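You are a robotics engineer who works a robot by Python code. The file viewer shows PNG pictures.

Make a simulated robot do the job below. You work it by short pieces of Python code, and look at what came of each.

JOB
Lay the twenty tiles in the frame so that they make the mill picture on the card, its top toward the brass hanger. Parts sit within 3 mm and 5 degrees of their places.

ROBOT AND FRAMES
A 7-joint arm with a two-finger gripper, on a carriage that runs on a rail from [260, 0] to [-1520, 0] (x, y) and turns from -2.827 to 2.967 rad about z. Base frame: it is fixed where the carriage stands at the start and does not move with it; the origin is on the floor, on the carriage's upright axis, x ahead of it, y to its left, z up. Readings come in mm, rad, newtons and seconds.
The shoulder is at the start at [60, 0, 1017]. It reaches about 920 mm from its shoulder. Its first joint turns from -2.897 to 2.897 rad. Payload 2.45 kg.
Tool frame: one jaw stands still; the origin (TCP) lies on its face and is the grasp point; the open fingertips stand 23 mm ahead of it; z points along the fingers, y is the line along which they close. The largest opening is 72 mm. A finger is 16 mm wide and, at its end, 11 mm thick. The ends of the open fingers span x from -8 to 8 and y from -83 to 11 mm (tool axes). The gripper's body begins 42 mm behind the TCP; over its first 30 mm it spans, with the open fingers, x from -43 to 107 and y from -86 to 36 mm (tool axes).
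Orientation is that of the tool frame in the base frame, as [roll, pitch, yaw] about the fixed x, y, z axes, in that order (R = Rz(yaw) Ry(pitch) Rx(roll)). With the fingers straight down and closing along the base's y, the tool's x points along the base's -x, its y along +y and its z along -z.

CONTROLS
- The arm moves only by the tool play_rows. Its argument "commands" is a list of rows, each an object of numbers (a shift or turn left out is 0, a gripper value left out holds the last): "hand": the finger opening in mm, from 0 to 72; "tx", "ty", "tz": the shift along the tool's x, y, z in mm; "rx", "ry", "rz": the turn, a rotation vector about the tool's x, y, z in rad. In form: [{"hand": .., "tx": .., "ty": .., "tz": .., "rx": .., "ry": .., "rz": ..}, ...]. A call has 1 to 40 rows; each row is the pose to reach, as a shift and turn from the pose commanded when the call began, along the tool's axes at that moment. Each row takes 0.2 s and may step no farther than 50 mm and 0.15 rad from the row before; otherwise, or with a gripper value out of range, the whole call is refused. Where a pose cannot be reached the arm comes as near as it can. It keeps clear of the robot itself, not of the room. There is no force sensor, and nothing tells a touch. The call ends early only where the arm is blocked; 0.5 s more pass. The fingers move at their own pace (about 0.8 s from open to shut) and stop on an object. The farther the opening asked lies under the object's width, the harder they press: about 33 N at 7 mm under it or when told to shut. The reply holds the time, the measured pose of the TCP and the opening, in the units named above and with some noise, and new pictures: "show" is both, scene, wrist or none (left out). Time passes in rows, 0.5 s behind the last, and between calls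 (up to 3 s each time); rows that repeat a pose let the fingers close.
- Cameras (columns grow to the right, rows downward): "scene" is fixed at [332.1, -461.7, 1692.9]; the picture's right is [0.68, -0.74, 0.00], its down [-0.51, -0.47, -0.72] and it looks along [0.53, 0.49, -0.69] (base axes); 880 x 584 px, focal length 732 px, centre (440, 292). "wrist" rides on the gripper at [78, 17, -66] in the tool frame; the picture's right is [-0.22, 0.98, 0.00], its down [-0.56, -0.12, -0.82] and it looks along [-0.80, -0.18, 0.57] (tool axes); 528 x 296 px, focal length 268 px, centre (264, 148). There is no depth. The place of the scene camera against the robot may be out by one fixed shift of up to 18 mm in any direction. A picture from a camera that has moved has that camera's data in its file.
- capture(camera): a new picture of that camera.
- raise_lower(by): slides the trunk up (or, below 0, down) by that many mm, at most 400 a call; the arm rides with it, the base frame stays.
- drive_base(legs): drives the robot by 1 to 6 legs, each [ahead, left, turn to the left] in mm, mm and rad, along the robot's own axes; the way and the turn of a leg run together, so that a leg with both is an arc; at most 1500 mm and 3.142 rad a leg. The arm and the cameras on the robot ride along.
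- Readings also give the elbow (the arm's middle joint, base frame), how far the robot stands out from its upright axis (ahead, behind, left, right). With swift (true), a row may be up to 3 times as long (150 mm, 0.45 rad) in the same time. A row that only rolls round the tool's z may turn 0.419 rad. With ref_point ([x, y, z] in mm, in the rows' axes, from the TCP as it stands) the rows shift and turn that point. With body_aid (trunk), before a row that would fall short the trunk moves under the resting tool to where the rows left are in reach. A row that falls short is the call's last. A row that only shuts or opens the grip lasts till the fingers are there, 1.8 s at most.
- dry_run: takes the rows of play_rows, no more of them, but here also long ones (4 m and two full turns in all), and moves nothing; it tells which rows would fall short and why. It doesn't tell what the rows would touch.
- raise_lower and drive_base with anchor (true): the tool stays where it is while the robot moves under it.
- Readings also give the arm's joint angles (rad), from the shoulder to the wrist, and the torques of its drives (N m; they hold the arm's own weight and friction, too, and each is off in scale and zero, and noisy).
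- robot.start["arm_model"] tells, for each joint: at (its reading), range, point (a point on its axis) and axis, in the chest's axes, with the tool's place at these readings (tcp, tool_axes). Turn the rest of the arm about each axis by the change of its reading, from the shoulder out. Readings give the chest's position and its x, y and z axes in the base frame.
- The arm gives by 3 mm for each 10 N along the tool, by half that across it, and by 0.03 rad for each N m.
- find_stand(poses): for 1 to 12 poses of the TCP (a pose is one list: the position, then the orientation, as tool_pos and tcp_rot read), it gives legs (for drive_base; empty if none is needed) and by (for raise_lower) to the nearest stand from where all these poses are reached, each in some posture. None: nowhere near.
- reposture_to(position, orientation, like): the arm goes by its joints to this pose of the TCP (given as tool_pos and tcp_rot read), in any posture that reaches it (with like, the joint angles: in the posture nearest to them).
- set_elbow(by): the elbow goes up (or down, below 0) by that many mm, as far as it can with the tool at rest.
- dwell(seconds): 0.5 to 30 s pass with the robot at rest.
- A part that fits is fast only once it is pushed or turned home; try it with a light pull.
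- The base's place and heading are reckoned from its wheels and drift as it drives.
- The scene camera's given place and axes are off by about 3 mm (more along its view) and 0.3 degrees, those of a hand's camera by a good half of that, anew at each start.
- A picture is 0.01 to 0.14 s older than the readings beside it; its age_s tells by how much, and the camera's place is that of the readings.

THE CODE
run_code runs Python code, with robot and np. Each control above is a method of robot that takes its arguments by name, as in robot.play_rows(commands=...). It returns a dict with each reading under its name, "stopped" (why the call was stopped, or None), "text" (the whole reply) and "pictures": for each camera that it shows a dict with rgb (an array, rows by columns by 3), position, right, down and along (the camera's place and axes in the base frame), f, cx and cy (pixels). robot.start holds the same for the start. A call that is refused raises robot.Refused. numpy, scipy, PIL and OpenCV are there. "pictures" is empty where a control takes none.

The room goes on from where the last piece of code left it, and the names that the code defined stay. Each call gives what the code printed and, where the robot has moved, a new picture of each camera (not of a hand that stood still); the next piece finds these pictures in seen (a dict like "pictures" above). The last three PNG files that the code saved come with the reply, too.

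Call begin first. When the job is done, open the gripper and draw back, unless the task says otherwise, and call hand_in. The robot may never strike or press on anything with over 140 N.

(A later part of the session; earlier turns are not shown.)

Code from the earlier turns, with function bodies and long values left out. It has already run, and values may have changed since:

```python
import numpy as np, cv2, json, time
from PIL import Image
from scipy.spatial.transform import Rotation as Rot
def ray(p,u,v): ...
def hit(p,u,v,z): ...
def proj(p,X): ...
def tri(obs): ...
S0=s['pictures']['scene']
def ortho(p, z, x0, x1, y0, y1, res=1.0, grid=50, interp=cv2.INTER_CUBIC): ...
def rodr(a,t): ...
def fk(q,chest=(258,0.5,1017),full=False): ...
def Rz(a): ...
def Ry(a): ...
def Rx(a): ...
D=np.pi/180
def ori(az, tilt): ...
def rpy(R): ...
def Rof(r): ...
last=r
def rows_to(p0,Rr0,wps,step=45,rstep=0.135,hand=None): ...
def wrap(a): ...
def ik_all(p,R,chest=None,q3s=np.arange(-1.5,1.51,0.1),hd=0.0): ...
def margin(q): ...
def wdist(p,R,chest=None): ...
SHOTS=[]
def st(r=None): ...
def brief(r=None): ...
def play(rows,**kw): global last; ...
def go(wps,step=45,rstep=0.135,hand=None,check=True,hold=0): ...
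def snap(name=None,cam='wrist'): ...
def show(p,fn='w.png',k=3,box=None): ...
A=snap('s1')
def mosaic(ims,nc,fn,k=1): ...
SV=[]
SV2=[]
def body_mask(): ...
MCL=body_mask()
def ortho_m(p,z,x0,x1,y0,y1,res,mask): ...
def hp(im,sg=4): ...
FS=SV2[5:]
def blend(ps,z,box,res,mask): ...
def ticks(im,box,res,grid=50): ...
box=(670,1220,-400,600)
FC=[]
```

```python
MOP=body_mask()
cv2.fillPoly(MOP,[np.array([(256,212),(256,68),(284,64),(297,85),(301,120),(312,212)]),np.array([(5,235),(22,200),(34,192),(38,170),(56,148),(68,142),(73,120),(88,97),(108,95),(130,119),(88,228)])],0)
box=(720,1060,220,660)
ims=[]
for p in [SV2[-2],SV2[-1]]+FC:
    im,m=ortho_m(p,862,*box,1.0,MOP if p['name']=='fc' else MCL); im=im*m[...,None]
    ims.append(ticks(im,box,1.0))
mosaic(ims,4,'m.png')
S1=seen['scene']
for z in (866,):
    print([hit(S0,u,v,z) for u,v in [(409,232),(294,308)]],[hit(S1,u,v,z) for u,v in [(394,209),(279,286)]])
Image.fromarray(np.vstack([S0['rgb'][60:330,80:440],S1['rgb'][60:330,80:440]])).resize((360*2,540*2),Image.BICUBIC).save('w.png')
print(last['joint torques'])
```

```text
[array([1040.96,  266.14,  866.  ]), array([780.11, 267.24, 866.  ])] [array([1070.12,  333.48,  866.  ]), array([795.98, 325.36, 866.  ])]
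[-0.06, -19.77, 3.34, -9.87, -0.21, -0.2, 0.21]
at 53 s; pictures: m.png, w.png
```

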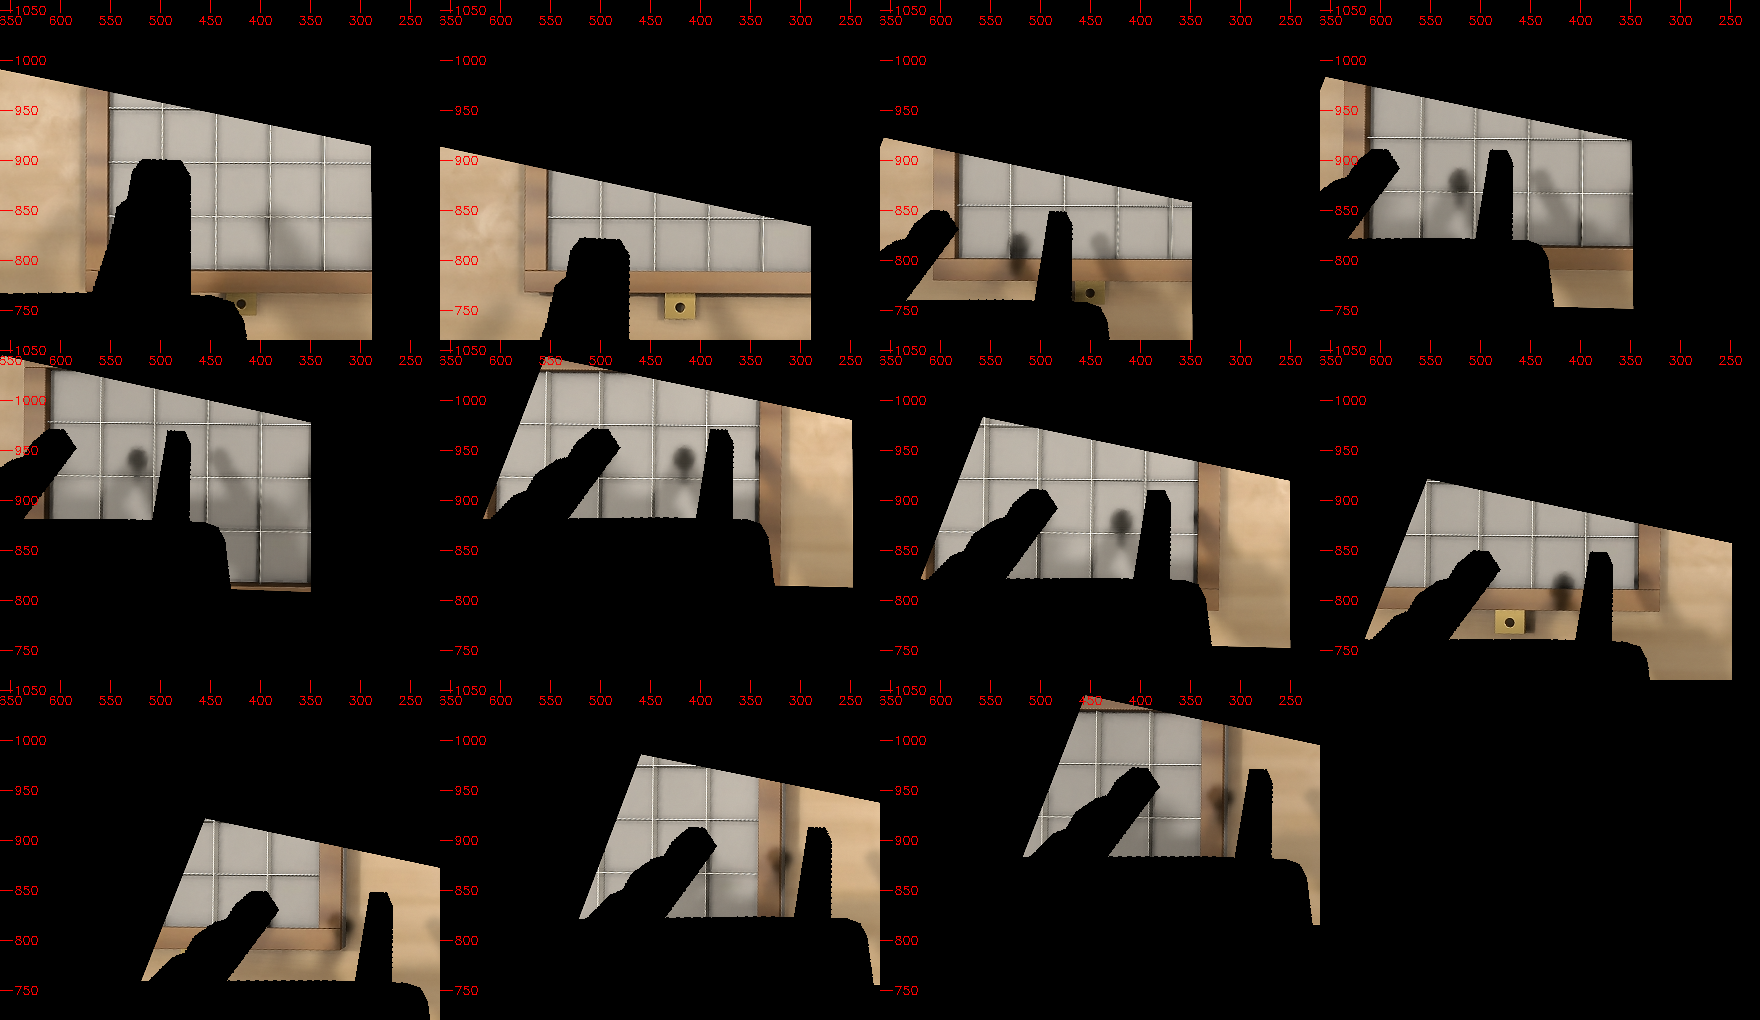

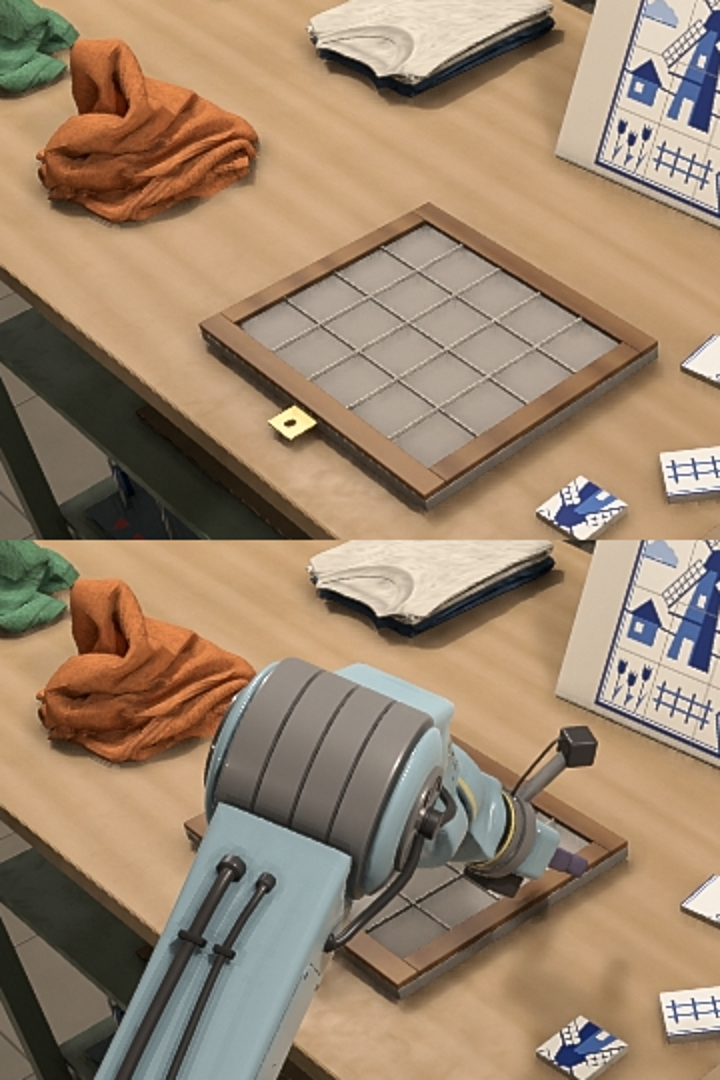

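```python
def camR(p): return np.stack([p['right'],p['down'],p['along']],1)
L=[]
for p in SHOTS:
    if p['cam']!='wrist': continue
    pt,R=st(p['r']);pf,Rf=fk(p['r']['joint angles'],chest=(258,0.5,p['r']['chest position'][2]))
    pf2,_=fk(p['r']['joint angles'],chest=(258,0.5,1017))
    L.append(np.r_[R.T@(p['position']-pt),Rot.from_matrix(R.T@camR(p)).as_rotvec()*1000,pt-pf2,Rot.from_matrix(R@Rf.T).as_rotvec()*1000,p['r']['chest position'],p['age_s']])
L=np.array(L);print(L);print(L.mean(0));print(L.std(0))
```

```text
[[  79.34   15.34  -65.66 -682.14 -850.8  1634.33   -1.29   -1.65   -0.18    0.8    -0.21   -0.79  257.5    -0.1  1016.6     0.06]
 [  77.97   16.67  -65.22 -680.99 -852.22 1632.21   -0.99   -0.71    0.24   -1.26    0.4    -3.19  257.7    -0.2  1016.6     0.03]
 [  79.74   15.69  -65.07 -680.78 -851.91 1634.28   -1.98   -1.19    0.63   -1.91    0.07   -1.17  257.3    -0.3  1016.6     0.03]
 [  78.42   15.71  -65.81 -682.5  -853.22 1633.66   -0.33   -0.84   -0.1    -1.49   -0.54   -1.34  257.6    -0.2  1016.6     0.04]
 [  78.17   17.03  -65.47 -682.06 -850.05 1637.6    -0.08    0.36    0.18    1.      1.87    1.6   257.6    -0.2  1016.6     0.05]
 [  79.14   16.87  -65.3  -682.22 -850.39 1634.95   -0.41   -0.84    0.6    -0.6    -1.08    2.42  257.6    -0.3  1016.6     0.04]
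 [  79.28   15.83  -65.48 -683.84 -850.62 1635.36   -1.59   -0.95   -0.47    0.3     1.35    0.75  257.5    -0.2  1016.6     0.02]
 [  78.14   16.54  -64.44 -681.32 -852.32 1634.63   -0.48   -2.34   -0.62   -2.96    0.63   -0.05  258.      0.6  1016.5     0.04]
 [  77.92   16.83  -64.79 -682.56 -852.96 1635.29   -0.33   -1.38    0.12   -0.35   -0.69   -0.42  258.      0.7  1016.1     0.03]
 [  78.97   17.    -65.69 -683.9  -853.27 1637.7    -1.03   -0.54    0.42    0.59   -0.2     1.62  258.1     0.6  1016.7     0.03]
 [  76.99   15.03  -64.72 -684.14 -852.04 1636.02   -0.54   -0.64   -0.35    1.68    0.03    1.27  258.      0.9  1016.3     0.03]
 [  77.74   15.05  -65.03 -684.29 -851.76 1633.65   -0.39   -1.84    0.25    0.76   -2.31   -1.96  257.9     0.8  1016.3     0.03]
 [  78.82   14.99  -66.63 -682.88 -853.3  1635.74    0.05   -2.07   -1.15   -0.35   -2.68   -1.17  256.9    -1.1  1017.2     0.05]
 [  78.32   16.4   -66.31 -682.58 -850.33 1634.69    0.35   -1.41   -0.63   -0.46    0.73   -0.58  256.3     0.5  1017.9     0.04]
 [  76.65   17.51  -65.43 -682.6  -853.4  1638.09    0.41    0.25    1.28   -0.04   -2.07    1.77  256.2     0.4  1017.9     0.05]
 [  78.08   15.69  -63.4  -683.29 -849.85 1634.53   -0.56   -0.78    0.35    0.02    1.05    0.13  256.5     0.5  1017.5     0.02]
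 [  77.79   16.52  -65.87 -684.04 -851.37 1634.33    0.01    0.31   -0.77    1.48   -1.63   -0.86  256.6     0.4  1017.8     0.02]
 [  77.96   15.3   -64.78 -682.54 -851.04 1633.76   -0.01   -2.22    1.21    1.35   -0.88   -3.48  256.3     0.3  1017.6     0.03]
 [  77.59   15.28  -64.68 -684.35 -849.85 1634.29   -1.32   -0.09    1.03    1.46   -0.36    0.81  256.3     0.4  1017.7     0.03]
 [  78.29   17.88  -65.68 -679.88 -851.22 1631.57   -0.04   -0.98   -0.44   -1.     -0.73   -1.92  256.2     0.4  1017.6     0.03]
 [  77.97   17.46  -66.16 -682.31 -852.81 1634.36   -0.07   -0.04    0.07    0.42    1.02    0.13  256.3     0.1  1017.7     0.03]
 [  78.95   17.24  -65.43 -685.33 -850.47 1636.51   -1.67    0.2    -2.11    2.24   -1.76    2.33  257.5    -0.4  1015.      0.05]
 [  78.44   15.42  -66.51 -684.14 -851.51 1635.02    0.51   -0.83   -2.87    0.37    0.96   -0.18  256.5     0.2  1016.1     0.03]
 [  76.62   16.85  -65.94 -681.36 -850.71 1635.9     0.32   -0.79    0.02   -1.42    0.17   -0.73  257.7     0.1  1017.1     0.03]
 [  78.95   16.75  -67.29 -683.   -852.87 1633.49    0.86    0.26   -0.54    0.22   -3.12   -0.97  257.3    -0.   1017.1     0.04]
 [  78.44   13.96  -64.82 -680.57 -849.29 1637.37   -1.23   -0.88    0.17    0.94   -0.24    0.81  257.3    -0.   1017.1     0.04]
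 [  78.09   15.98  -66.57 -683.28 -853.13 1632.43    0.1    -2.19   -0.74    0.92    0.53   -3.43  257.5    -0.1  1017.6     0.04]
 [  78.06   15.7   -66.87 -683.12 -852.38 1635.44    0.1    -1.25   -2.14   -0.42    1.62    0.77  257.5    -0.1  1017.3     0.04]
 [  76.07   16.74  -66.31 -683.21 -848.83 1634.76    0.83   -0.98    0.19    1.4    -1.19    0.3   257.8    -0.   1017.2     0.03]
 [  79.54   16.6   -65.53 -679.61 -852.11 1633.51   -1.55   -1.35   -1.17   -1.64    2.25   -1.19  257.5    -0.1  1017.1     0.03]
 [  80.03   14.64  -65.61 -684.18 -851.62 1632.06   -1.99   -0.89   -0.95    0.5    -0.26    0.01  257.4    -0.   1017.1     0.03]
 [  78.43   17.31  -64.65 -683.29 -850.76 1633.34   -1.14   -0.4    -0.49   -0.4    -0.66   -1.71  257.3    -0.   1017.      0.05]]
[  78.28   16.18  -65.54 -682.7  -851.51 1634.71   -0.48   -0.9    -0.28    0.07   -0.25   -0.33  257.24    0.11 1016.96    0.03]
[0.88 0.94 0.8  1.35 1.25 1.6  0.79 0.75 0.92 1.17 1.29 1.52 0.61 0.41 0.63 0.01]
at 53 s; pictures: none, as the robot has not moved
```

```python
Lm=L.mean(0)
TC0=Lm[:3].copy();RC0=Rot.from_rotvec(Lm[3:6]/1000).as_matrix();FKOFF=Lm[6:9].copy()
CHZ=1017.0
def fused(p):
    r=p['r'] if 'r' in p else p
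    pt,R=st(r);pf,Rf=fk(r['joint angles'],chest=(258,0.5,CHZ));pf=pf+FKOFF
    Rs=[R,Rf];ps=[pt,pf]
    if 'r' in p:
        Rc=camR(p)@RC0.T; Rs.append(Rc)
    Rm=Rot.from_matrix(np.array(Rs)).mean().as_matrix()
    if 'r' in p: ps.append(np.array(p['position'])-Rm@TC0)
    return np.mean(ps,0),Rm
FD=[]
for P,az,tl in [((900,420,950),0,30),((880,440,950),35,45),((880,420,950),70,35),((870,380,950),90,20),((900,380,950),45,15),((900,450,950),0,45),((880,480,960),-30,45),((850,450,960),-25,25)]:
    try:
        go([(P,ori(az,tl))],hold=2);brief();FD.append(snap('fd'))
    except RuntimeError as e: print(P,az,tl,e)
mosaic([p['rgb'] for p in FD],3,'m.png')
```

```text
t 54.3 p [899.7 420.8 950. ] az -0.0 tilt 29.9 roll -0.03 w 71.4 q [-0.4   1.    0.65  1.16  2.29 -1.12  1.65] chestz 1017.4  
t 55.8 p [880.5 439.2 952.1] az 35.2 tilt 45.0 roll 0.06 w 71.4 q [-0.26  0.93  0.72  1.5   1.61 -0.54  1.48] chestz 1017.4  
t 57.3 p [879.7 419.8 949.5] az 69.9 tilt 34.9 roll -0.36 w 71.4 q [ 0.    1.19  1.22  1.33  2.27 -0.85  0.2 ] chestz 1017.4  
t 58.7 p [870.6 380.9 949. ] az 90.1 tilt 20.4 roll 0.35 w 71.4 q [-0.    1.22  1.28  1.21  2.53 -1.32 -0.11] chestz 1017.4  
t 60.4 p [900.2 379.2 950.8] az 44.9 tilt 14.8 roll 0.14 w 71.4 q [-0.14  1.1   0.99  1.13  2.53 -1.26  0.64] chestz 1017.6  
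t 62.4 p [899.9 449.9 949.2] az -0.0 tilt 44.6 roll 0.11 w 71.4 q [-0.58  0.97  0.4   1.23  2.04 -0.95  1.9 ] chestz 1017.6  
t 63.7 p [880.  480.8 960.9] az -30.0 tilt 45.6 roll -0.26 w 71.4 q [-0.79  1.16  0.29  0.73  2.51 -1.58  2.21] chestz 1017.6  
t 65.1 p [849.1 449.3 959.5] az -25.0 tilt 24.9 roll 0.13 w 71.4 q [-0.58  1.01  0.53  1.02  2.62 -1.44  2.07] chestz 1017.5
at 65 s; pictures: scene, wrist, m.png
```

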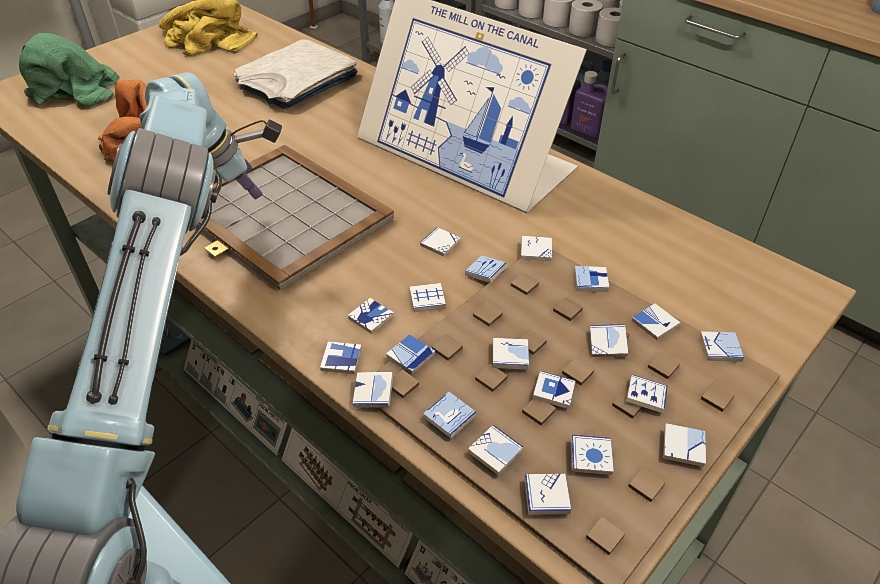

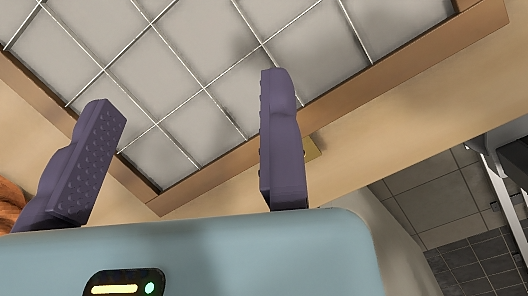

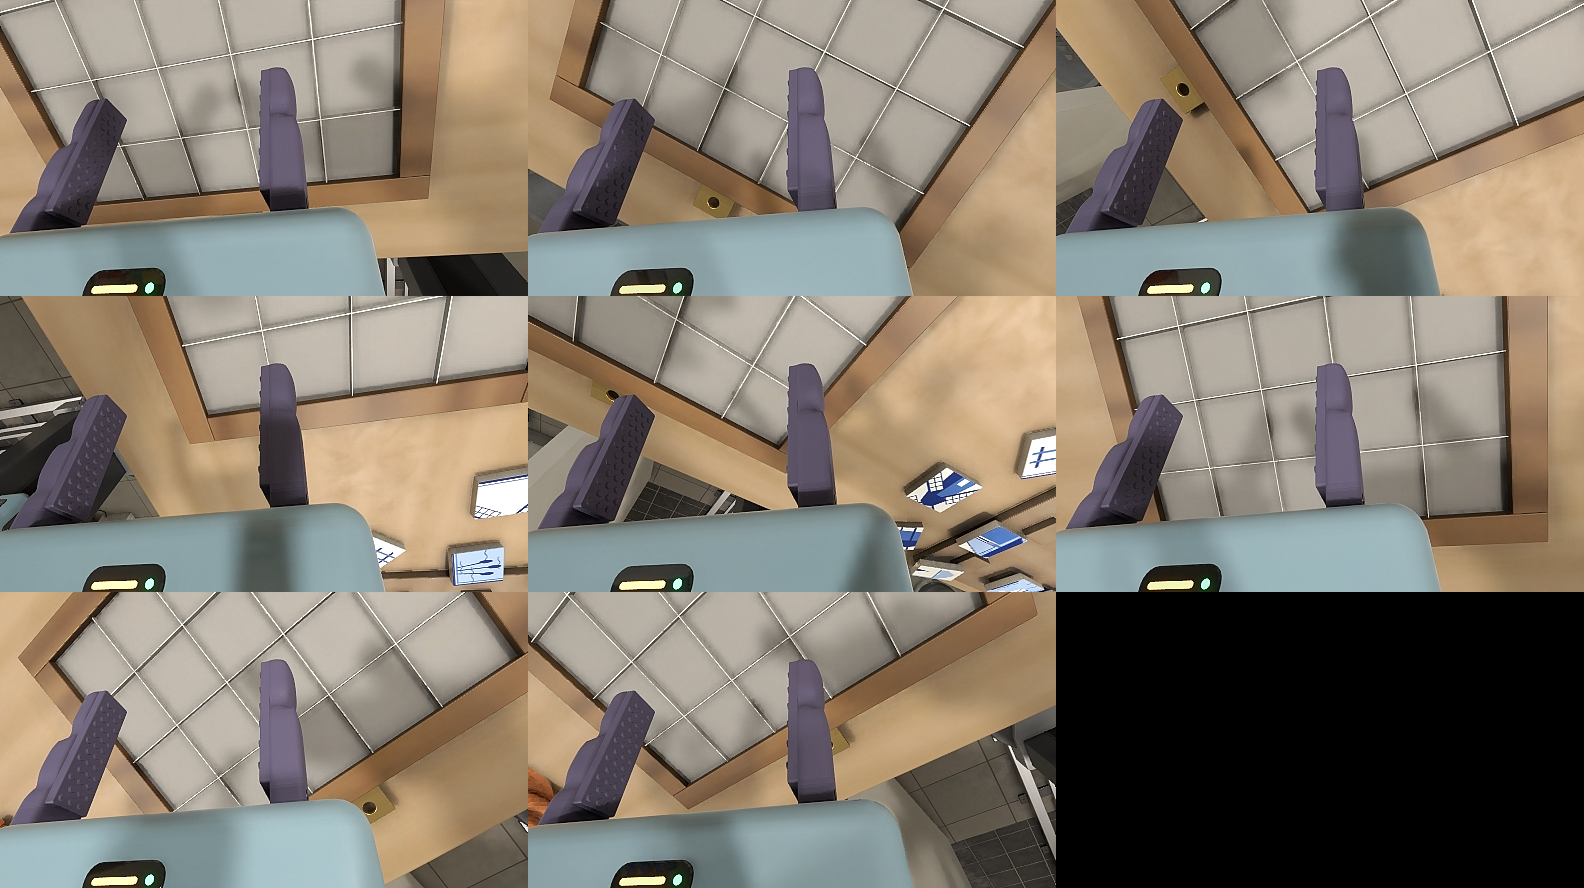

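```python
from scipy.optimize import least_squares
from scipy.ndimage import map_coordinates
HE=np.zeros(6);FOC=267.5;K1=0.0;CXY=np.array([264.,148.])
def cam_of(pt,R,he=None,f=None):
    he=HE if he is None else he
    Rc=R@RC0@Rot.from_rotvec(he[3:]).as_matrix()
    return dict(position=pt+R@(TC0+he[:3]),right=Rc[:,0],down=Rc[:,1],along=Rc[:,2],f=FOC if f is None else f,cx=CXY[0],cy=CXY[1])
def cal(p):
    pt,R=p['fix'] if 'fix' in p else fused(p)
    c=cam_of(pt,R);c['rgb']=p['rgb'];c['pt']=pt;c['R']=R;return c
def samp(g,uv): return map_coordinates(g,[uv[...,1]-0.5,uv[...,0]-0.5],order=1,mode='nearest')
def inmask(m,uv):
    u=np.floor(uv[...,0]).astype(int);v=np.floor(uv[...,1]).astype(int)
    ok=(u>=1)&(u<m.shape[1]-1)&(v>=1)&(v<m.shape[0]-1)
    return ok&(m[np.clip(v,0,m.shape[0]-1),np.clip(u,0,m.shape[1]-1)]>0)
def F2W(F,P):  # F: x,y,z,yaw
    return np.asarray(P,float)@Rz(F[3]).T+F[:3]
def rib_model(pitch=54.):
    A=[];Dd=[]
    for i in (-1,0,1):
        for j in range(5):
            for t in np.arange(-21,22,6): A.append((i,(j-2)+t/54,0));Dd.append((0,1,0))
    for j in (-1.5,-.5,.5,1.5):
        for i in range(4):
            for t in np.arange(-21,22,6): A.append((i-1.5+t/54,j,0));Dd.append((1,0,0))
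    return np.array(A,float),np.array(Dd,float)
RA,RD=rib_model()
def find_ribs(c,F,mask,rng=6,pitch=54.,thr=18):
    g=c['rgb'].astype(float).mean(2)
    a=proj(c,F2W(F,RA*pitch));b=proj(c,F2W(F,RA*pitch+RD));t=b-a;t/=np.linalg.norm(t,axis=1)[:,None];n=np.stack([-t[:,1],t[:,0]],1)
    ss=np.arange(-rng-2,rng+2.01,0.25)
    uv=a[:,None,None]+n[:,None,None]*ss[None,:,None,None]+t[:,None,None]*np.arange(-3,3.1,1)[None,None,:,None]
    ok=inmask(mask,uv).all((1,2))
    pr=samp(g,uv).mean(2)
    out=[]
    for i in np.where(ok)[0]:
        y=pr[i];k=8+np.argmax(y[8:-8]);base=np.median(y)
        if y[k]-base<thr: continue
        w=np.clip(y[k-6:k+7]-(base+0.4*(y[k]-base)),0,None)
        out.append((i,*(a[i]+n[i]*(w@ss[k-6:k+7])/w.sum())))
    return np.array(out).reshape(-1,3)
def line_res(c,A,B,uv):
    a=proj(c,A);b=proj(c,B);t=b-a;t/=np.linalg.norm(t,axis=1)[:,None]
    return (uv[:,0]-a[:,0])*-t[:,1]+(uv[:,1]-a[:,1])*t[:,0]
def rib_res(c,F,ob,pitch=54.):
    i=ob[:,0].astype(int);return line_res(c,F2W(F,RA[i]*pitch),F2W(F,RA[i]*pitch+RD[i]),ob[:,1:])
Fn=np.array([921,476,859,-0.005]);Fo=np.array([897,417,859,0.0])
SET=[(p,0,MOP) for p in FC[1:]+FD]+[(p,1,MCL) for p in SV2[5:]]
P0=[fused(p) for p,_,_ in SET]
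def unpack(x):
    he=x[:6];Fs=[x[6:10],x[10:14]];pitch=x[14];f=x[15];cs=[]
    for k,(pt,R) in enumerate(P0):
        d=x[16+6*k:22+6*k];cs.append(cam_of(pt+d[:3],Rot.from_rotvec(d[3:]).as_matrix()@R,he,f))
    return he,Fs,pitch,cs
x=np.r_[np.zeros(6),Fn,Fo,54,267.5,np.zeros(6*len(SET))]
for rng in (9,4,3):
    he,Fs,pitch,cs=unpack(x)
    OB=[]
    for (p,k,m),c in zip(SET,cs):
        c['rgb']=p['rgb'];OB.append(find_ribs(c,Fs[k],m,rng,pitch))
    def res(x,parts=False):
        he,Fs,pitch,cs=unpack(x)
        rr=[rib_res(c,Fs[k],ob,pitch) if len(ob) else np.zeros(0) for (p,k,m),c,ob in zip(SET,cs,OB)]
        if parts: return rr
        a=np.concatenate(rr)/0.5;a=a/np.sqrt(np.sqrt(1+a*a/2))
        return np.r_[a,he[:3]/2,he[3:]/0.003,(x[15]-267.5)/0.1,(x[16:].reshape(-1,6)/[.35,.35,.35,.0006,.0006,.0006]).ravel()]
    so=least_squares(res,x,x_scale='jac');x=so.x
    print(rng,[len(o) for o in OB],[round(float(np.std(a)),2) for a in res(x,True)])
    print(x[:3],x[3:6]*1000,x[6:10],x[9]/D,x[10:14],x[13]/D,x[14:16])
C=np.linalg.inv(so.jac.T@so.jac);print(np.sqrt(np.diag(C))[:16])
print(x[16:].reshape(-1,6)*[1,1,1,1000,1000,1000])
```

```text
9 [128, 148, 100, 109, 72, 43, 62, 54, 133, 120, 80, 39, 48, 149, 139, 97, 157, 212, 115, 94, 152, 88, 160, 133, 62] [0.08, 0.95, 1.06, 0.05, 0.04, 0.04, 0.05, 0.06, 0.08, 0.1, 0.07, 0.1, 0.06, 0.07, 0.07, 1.21, 0.08, 0.07, 0.06, 0.07, 0.07, 0.07, 0.13, 0.1, 0.1]
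[-0.84  1.34 -0.53] [ 2.44 -1.84 -1.62] [921.84 477.48 858.28  -0.01] -0.548483989210112 [898.61 416.34 858.38  -0.  ] -0.206570859627985 [ 55.03 267.51]
4 [137, 161, 110, 111, 75, 43, 67, 60, 136, 124, 81, 41, 49, 152, 146, 108, 155, 214, 119, 96, 170, 109, 161, 136, 66] [0.11, 0.08, 0.05, 0.06, 0.04, 0.04, 0.07, 0.07, 0.09, 0.1, 0.07, 0.1, 0.06, 0.07, 0.08, 0.08, 0.08, 0.07, 0.07, 0.06, 0.07, 0.07, 0.13, 0.11, 0.09]
[-0.83  1.35 -0.52] [ 2.35 -1.89 -1.63] [921.85 477.48 858.28  -0.01] -0.54736537989373 [898.61 416.35 858.37  -0.  ] -0.2066020272218414 [ 55.03 267.51]
3 [138, 162, 110, 112, 76, 43, 68, 61, 136, 126, 82, 42, 50, 152, 148, 108, 155, 214, 120, 99, 171, 111, 161, 136, 66] [0.12, 0.09, 0.05, 0.06, 0.04, 0.04, 0.07, 0.07, 0.09, 0.1, 0.07, 0.1, 0.06, 0.07, 0.08, 0.08, 0.08, 0.07, 0.07, 0.07, 0.07, 0.07, 0.13, 0.11, 0.09]
[-0.82  1.35 -0.52] [ 2.34 -1.88 -1.63] [921.85 477.48 858.28  -0.01] -0.547256900280605 [898.61 416.35 858.38  -0.  ] -0.2061774522408807 [ 55.03 267.51]
[0.37 0.21 0.49 0.   0.   0.   0.2  0.2  0.59 0.   0.25 0.24 0.61 0.   0.04 0.1 ]
[[-0.3  -0.3   0.4  -0.26  0.1  -0.21]
 [ 0.01 -0.11  0.34 -0.21  0.13 -0.46]
 [ 0.26  0.51  0.34  0.34 -0.16 -0.02]
 [-0.28  0.12 -0.09 -0.02  0.07 -0.04]
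 [ 0.41  0.19  0.2   0.13 -0.08 -0.25]
 [-0.    0.08  0.06  0.04  0.01  0.01]
 [ 0.05 -0.05  0.08  0.15  0.04 -0.03]
 [-0.05  0.13  0.01  0.11  0.05  0.05]
 [ 0.17  0.25 -0.31 -0.11 -0.1  -0.01]
 [-0.38 -0.27 -0.46 -0.34 -0.01  0.74]
 [ 0.18  0.26 -0.5   0.06 -0.01 -0.01]
 [ 0.07 -0.08 -0.25 -0.02  0.08  0.08]
 [-0.05 -0.34 -0.19 -0.16 -0.03  0.15]
 [ 0.13 -0.39  0.21 -0.01 -0.13  0.09]
 [-0.31 -0.07 -0.15 -0.16  0.17 -0.  ]
 [ 0.1   0.1   0.3   0.13 -0.17 -0.23]
 [-0.04 -0.5  -0.24 -0.25  0.05 -0.18]
 [-0.   -0.05 -0.14  0.03 -0.07  0.18]
 [-0.17  0.14  0.15  0.15  0.08  0.34]
 [ 0.11 -0.07 -0.1  -0.   -0.06 -0.39]
 [-0.05  0.32  0.23  0.22 -0.07  0.77]
 [ 0.34 -0.07  0.08 -0.06 -0.17 -0.29]
 [-0.22 -0.01 -0.05  0.05  0.05  0.02]
 [ 0.21  0.25 -0.    0.19 -0.14 -0.29]
 [-0.17 -0.01  0.08 -0.02  0.07  0.04]]
at 65 s; pictures: none, as the robot has not moved
```

```python
HE=x[:6].copy();FR=x[6:10].copy();FRold=x[10:14].copy()
he,Fs,pitch,CS=unpack(x)
for (p,k,m),c in zip(SET,CS): c['rgb']=p['rgb'];c['F']=Fs[k];c['m']=m
def section(views,axis,us,zs,ts):
    acc=np.zeros((len(zs),len(us)));n=0
    U,Z,T=np.meshgrid(us,zs,ts)
    for c in views:
        P=np.stack([T,U,Z],-1) if axis=='y' else np.stack([U,T,Z],-1)
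        uv=proj(c,F2W(c['F'],P));ok=inmask(c['m'],uv)
        g=np.log(c['rgb'].astype(float)+10)
        cnt=ok.all(1,keepdims=True)&np.ones_like(ok)
        good=ok.all((0,1))
        if good.sum()<3: continue
        v=np.stack([samp(g[...,k],uv[:,:,good]).mean(2) for k in range(3)],-1)
        e=np.linalg.norm(np.gradient(v,axis=1),axis=2);e=np.sqrt(e/e.max())
        acc+=e**2;n+=1
    return acc/max(n,1),n
def plot_sec(a,us,zs,k=4):
    im=(np.sqrt(a/a.max())*255).astype(np.uint8);im=cv2.cvtColor(cv2.resize(im,None,fx=k,fy=k,interpolation=cv2.INTER_LINEAR),cv2.COLOR_GRAY2RGB)
    for i,u in enumerate(us):
        if abs(u/2-round(u/2))<1e-6: cv2.line(im,(i*k+k//2,0),(i*k+k//2,8),(255,0,0));cv2.putText(im,'%d'%round(u),(i*k-12,22),0,0.4,(255,60,60))
    for i,z in enumerate(zs):
        if abs(z/2-round(z/2))<1e-6: cv2.line(im,(0,i*k+k//2),(8,i*k+k//2),(255,0,0));cv2.putText(im,'%d'%round(z),(10,i*k+6),0,0.4,(255,60,60))
    return im
zs=np.round(np.arange(8,-24,-0.2),3)
us=np.round(np.arange(-168,-128,0.2),3);a,n=section(CS,'y',us,zs,np.arange(-100,100,4.));print(n);i1=plot_sec(a,us,zs)
us=np.round(np.arange(-47.4,-7.4,0.2),3)[:200];a,n=section(CS,'y',us,zs,np.arange(-100,100,4.));print(n);i2=plot_sec(a,us,zs)
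us=np.round(np.arange(-140,-100,0.2),3);a,n=section(CS,'x',us,zs,np.arange(-130,130,4.));print(n);i3=plot_sec(a,us,zs)
us=np.round(np.arange(-20,20,0.2),3);a,n=section(CS,'x',us,zs,np.arange(-130,130,4.));print(n);i4=plot_sec(a,us,zs)
mosaic([i1,i2,i3,i4],2,'m.png')
```

```text
17
23
17
20
at 65 s; pictures: m.png
```

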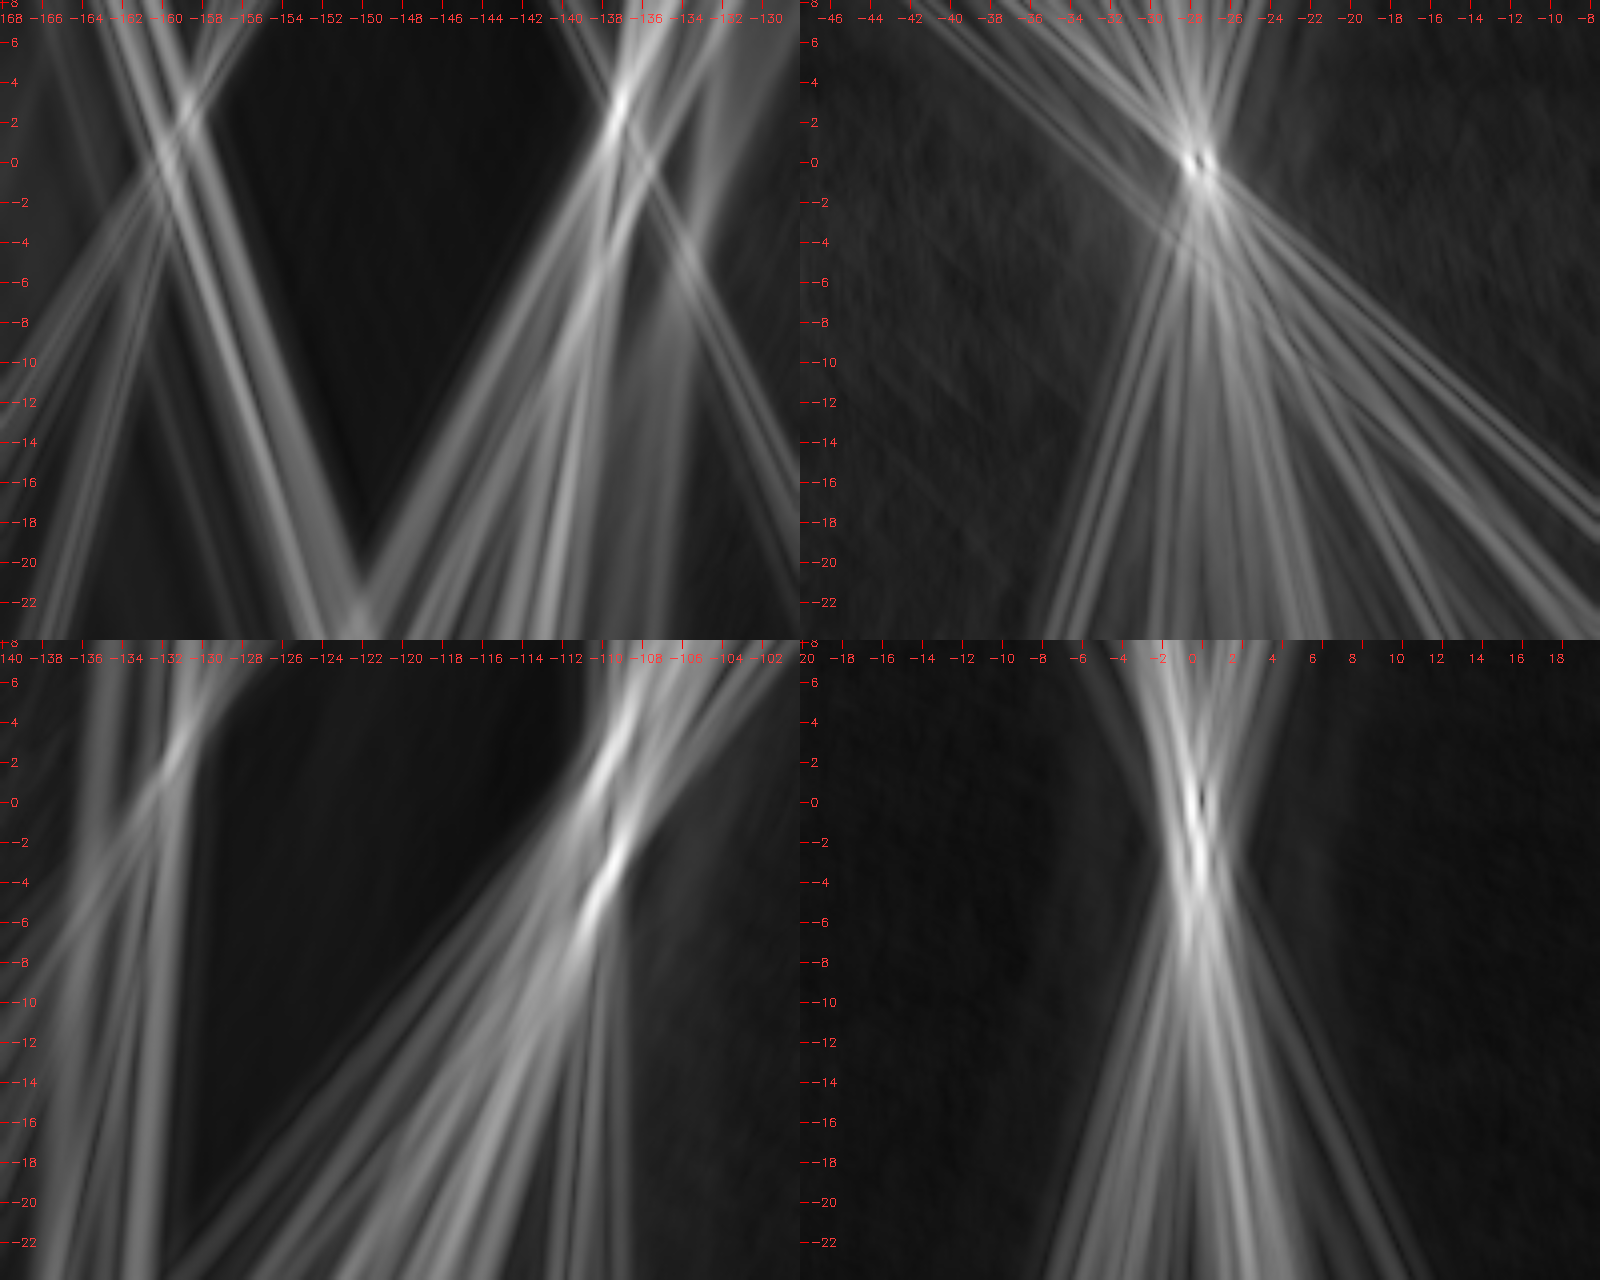

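```python
def Tmap(rgb):
    f=rgb.astype(np.float32);return 2*f[...,2]-f[...,0]
NAMES={(1,2):(1149,60),(2,4):(1149,-50),(1,3):(1136,-174),(3,2):(1154,-271),(0,1):(1057,194),(3,4):(1055,93),(1,0):(1046,-145),(3,0):(999,-239),(2,2):(956,-322),(3,1):(943,120),(0,3):(926,-53),(2,0):(918,-138),(0,4):(860,-241),(1,1):(851,167),(2,3):(830,61),(3,3):(782,-61),(0,2):(781,-144),(0,0):(775,-233),(2,1):(763,132),(1,4):(746,49)}
VW=[]
for p in SV+SV2: c=cal(p);c['m']=MCL;c['T']=Tmap(c['rgb']);VW.append(c)
for p in FC[6:]+[A]: c=cal(p);c['m']=MOP;c['T']=Tmap(c['rgb']);VW.append(c)
TS=52.0
def tileR(t): return Rot.from_rotvec([t[4],t[5],0]).as_matrix()@Rz(t[3])   # t: x,y,z(top),yaw,rx,ry
def edge_model(size,n=11,frac=0.86):
    A=[];Dd=[];N=[]
    for k in range(4):
        nn=Rz(k*np.pi/2)[:,0];dd=Rz(k*np.pi/2)[:,1]
        for t in np.linspace(-frac,frac,n): A.append((nn+dd*t)*0.5);Dd.append(dd);N.append(nn)
    return np.array(A),np.array(Dd),np.array(N)
EA,ED,EN=edge_model(1)
def find_edges(c,ctr,R,size=None,rng=4,thr=45):
    size=TS if size is None else size
    W=lambda P:P@R.T+ctr
    if ((ctr-c['position'])@c['along'])<30: return np.zeros((0,3))
    a=proj(c,W(EA*size));t=proj(c,W(EA*size+ED))-a;t/=np.linalg.norm(t,axis=1)[:,None]
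    n=np.stack([-t[:,1],t[:,0]],1);n*=np.sign(((proj(c,W(EA*size+EN))-a)*n).sum(1))[:,None]
    ss=np.arange(-rng-2,rng+2.01,0.25)
    uv=a[:,None,None]+n[:,None,None]*ss[None,:,None,None]+t[:,None,None]*np.array([-1.5,-.5,.5,1.5])[None,None,:,None]
    ok=inmask(c['m'],uv).all((1,2));pr=samp(c['T'],uv).mean(2);out=[]
    for i in np.where(ok)[0]:
        y=pr[i];g=np.zeros_like(y);g[4:-4]=y[:-8]-y[8:]
        k=8+np.argmax(g[8:-8])
        if g[k]<thr or y[k-4]<130: continue
        d=np.clip(y[k-6:k+6]-y[k-5:k+7],0,None);d=d**2;sm=(ss[k-6:k+6]+0.125)
        out.append((i,*(a[i]+n[i]*(d@sm)/d.sum())))
    return np.array(out).reshape(-1,3)
def edge_res(c,ctr,R,size,ob):
    i=ob[:,0].astype(int);return line_res(c,(EA[i]*size)@R.T+ctr,(EA[i]*size+ED[i])@R.T+ctr,ob[:,1:])
def rob(a,k=1.0): return a/np.sqrt(np.sqrt(1+(a/k)**2))
def rough(views,xy,z=860):
    obs=[];yaws=[]
    for c in views:
        box=(xy[0]-60,xy[0]+60,xy[1]-60,xy[1]+60)
        im,m=ortho_m(c,z,*box,1.0,c['m'])
        b=((Tmap(im)>140)&m).astype(np.uint8);b=cv2.morphologyEx(b,cv2.MORPH_CLOSE,np.ones((3,3),np.uint8));b=cv2.morphologyEx(b,cv2.MORPH_OPEN,np.ones((5,5),np.uint8))
        n,lab=cv2.connectedComponents(b)
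        if lab[60,60]==0: continue
        k=(lab==lab[60,60]).astype(np.uint8)
        if (cv2.dilate(k,np.ones((3,3),np.uint8))&~m).any() or not 1900<k.sum()<3400: continue
        (u,v),(w,h),a=cv2.minAreaRect(np.argwhere(k)[:,::-1].astype(np.float32))
        X=np.array([box[1]-v,box[3]-u,z]);obs.append((c,*proj(c,X)));yaws.append(-a*D)
    if not obs: return None
    yaw=np.angle(np.exp(4j*np.array(yaws)).mean())/4
    X=tri(obs)[0] if len(obs)>1 else X
    return np.r_[X,yaw,0,0],len(obs)
def fit_tile(views,t0,free_size=False,rngs=(5,3,2.5),flat=False,zfix=None,maxd=330):
    t=np.r_[t0[:6],TS]
    vs=[c for c in views if np.linalg.norm(c['position']-t[:3])<maxd]
    for rng in rngs:
        ob=[(c,find_edges(c,t[:3],tileR(t),t[6],rng)) for c in vs];ob=[(c,o) for c,o in ob if len(o)>5]
        if not ob: return None,0,9
        def res(v,raw=False):
            t=v[:7];R=tileR(t);rr=np.concatenate([edge_res(c,t[:3]+v[7+3*k:10+3*k],R,t[6],o) for k,(c,o) in enumerate(ob)])
            if raw: return rr
            return np.r_[rob(rr/0.4),(t[6]-TS)/(5 if free_size else 0.01),t[4:6]/(0.001 if flat else 0.3),v[7:]/0.35,0 if zfix is None else (t[2]-zfix)/0.2]
        so=least_squares(res,np.r_[t,np.zeros(3*len(ob))],x_scale='jac');t=so.x[:7]
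    return t,len(ob),float(np.median(np.abs(res(so.x,True))))*1.48
TILE={}
for k,xy in NAMES.items():
    r0=rough(VW,xy)
    if r0 is None: print(k,'none');continue
    t,n,e=fit_tile(VW,r0[0],True);TILE[k]=t
    print(k,r0[1],n,'%.2f'%e,t[:3],'yaw %.1f tilt %.1f %.1f size %.1f'%(t[3]/D,t[4]/D,t[5]/D,t[6]))
```

```text
(1, 2) 1 4 0.08 [1149.92   67.31  857.78] yaw 36.9 tilt -0.2 0.4 size 51.7
(2, 4) 1 3 0.21 [1150.36  -46.2   857.95] yaw 39.8 tilt -1.0 1.4 size 51.3
(1, 3) 1 2 0.13 [1136.   -175.5   858.29] yaw -10.9 tilt 1.4 -0.0 size 51.5
(3, 2) none
(0, 1) 4 4 0.24 [1059.06  208.69  848.19] yaw 7.4 tilt -1.8 -0.3 size 51.2
(3, 4) 3 4 0.07 [1055.04  102.62  852.73] yaw 7.2 tilt -11.4 0.2 size 49.5
(1, 0) 2 6 0.21 [1044.05 -147.54  863.84] yaw 38.6 tilt 2.9 -14.9 size 51.6
(3, 0) none
(2, 2) 2 3 0.05 [ 956.31 -323.3   865.84] yaw 28.7 tilt -0.1 -0.1 size 51.8
(3, 1) 2 6 0.15 [941.15 129.3  846.59] yaw -37.8 tilt 3.2 -2.4 size 51.8
(0, 3) 4 7 0.34 [925.81 -53.88 866.52] yaw 39.3 tilt 0.9 -0.7 size 51.1
(2, 0) 1 9 0.23 [ 916.26 -140.58  862.8 ] yaw 25.2 tilt -0.2 8.6 size 50.8
(0, 4) 1 5 0.26 [ 859.85 -242.78  865.56] yaw 37.6 tilt 0.0 -0.9 size 49.9
(1, 1) 4 10 0.21 [849.99 167.41 848.13] yaw 2.9 tilt -0.1 -0.0 size 51.5
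(2, 3) 4 7 0.24 [829.1   58.35 857.56] yaw 2.2 tilt 0.7 0.3 size 51.7
(3, 3) 3 3 0.61 [782.17 -62.12 866.31] yaw -2.3 tilt 3.7 3.2 size 50.2
(0, 2) 1 4 0.48 [ 780.26 -144.36  866.65] yaw 1.0 tilt -3.6 -2.9 size 50.4
(0, 0) 2 3 0.08 [ 775.48 -233.92  865.54] yaw 43.8 tilt -0.5 0.9 size 49.6
(2, 1) 2 5 0.08 [759.1  136.5  848.47] yaw 35.8 tilt 0.1 -0.1 size 51.7
(1, 4) 3 4 0.18 [742.63  49.42 860.95] yaw 38.3 tilt 0.9 -15.4 size 51.6
at 65 s; pictures: none, as the robot has not moved
```

```python
c=VW[7]
show(np.clip(c['T'],0,255).astype(np.uint8),'w.png',3)
show(c['rgb'],'w2.png',3)
show(FC[7]['rgb'],'m.png',8,(400,70,528,200))
```

```text
at 65 s; pictures: w.png, w2.png, m.png
```

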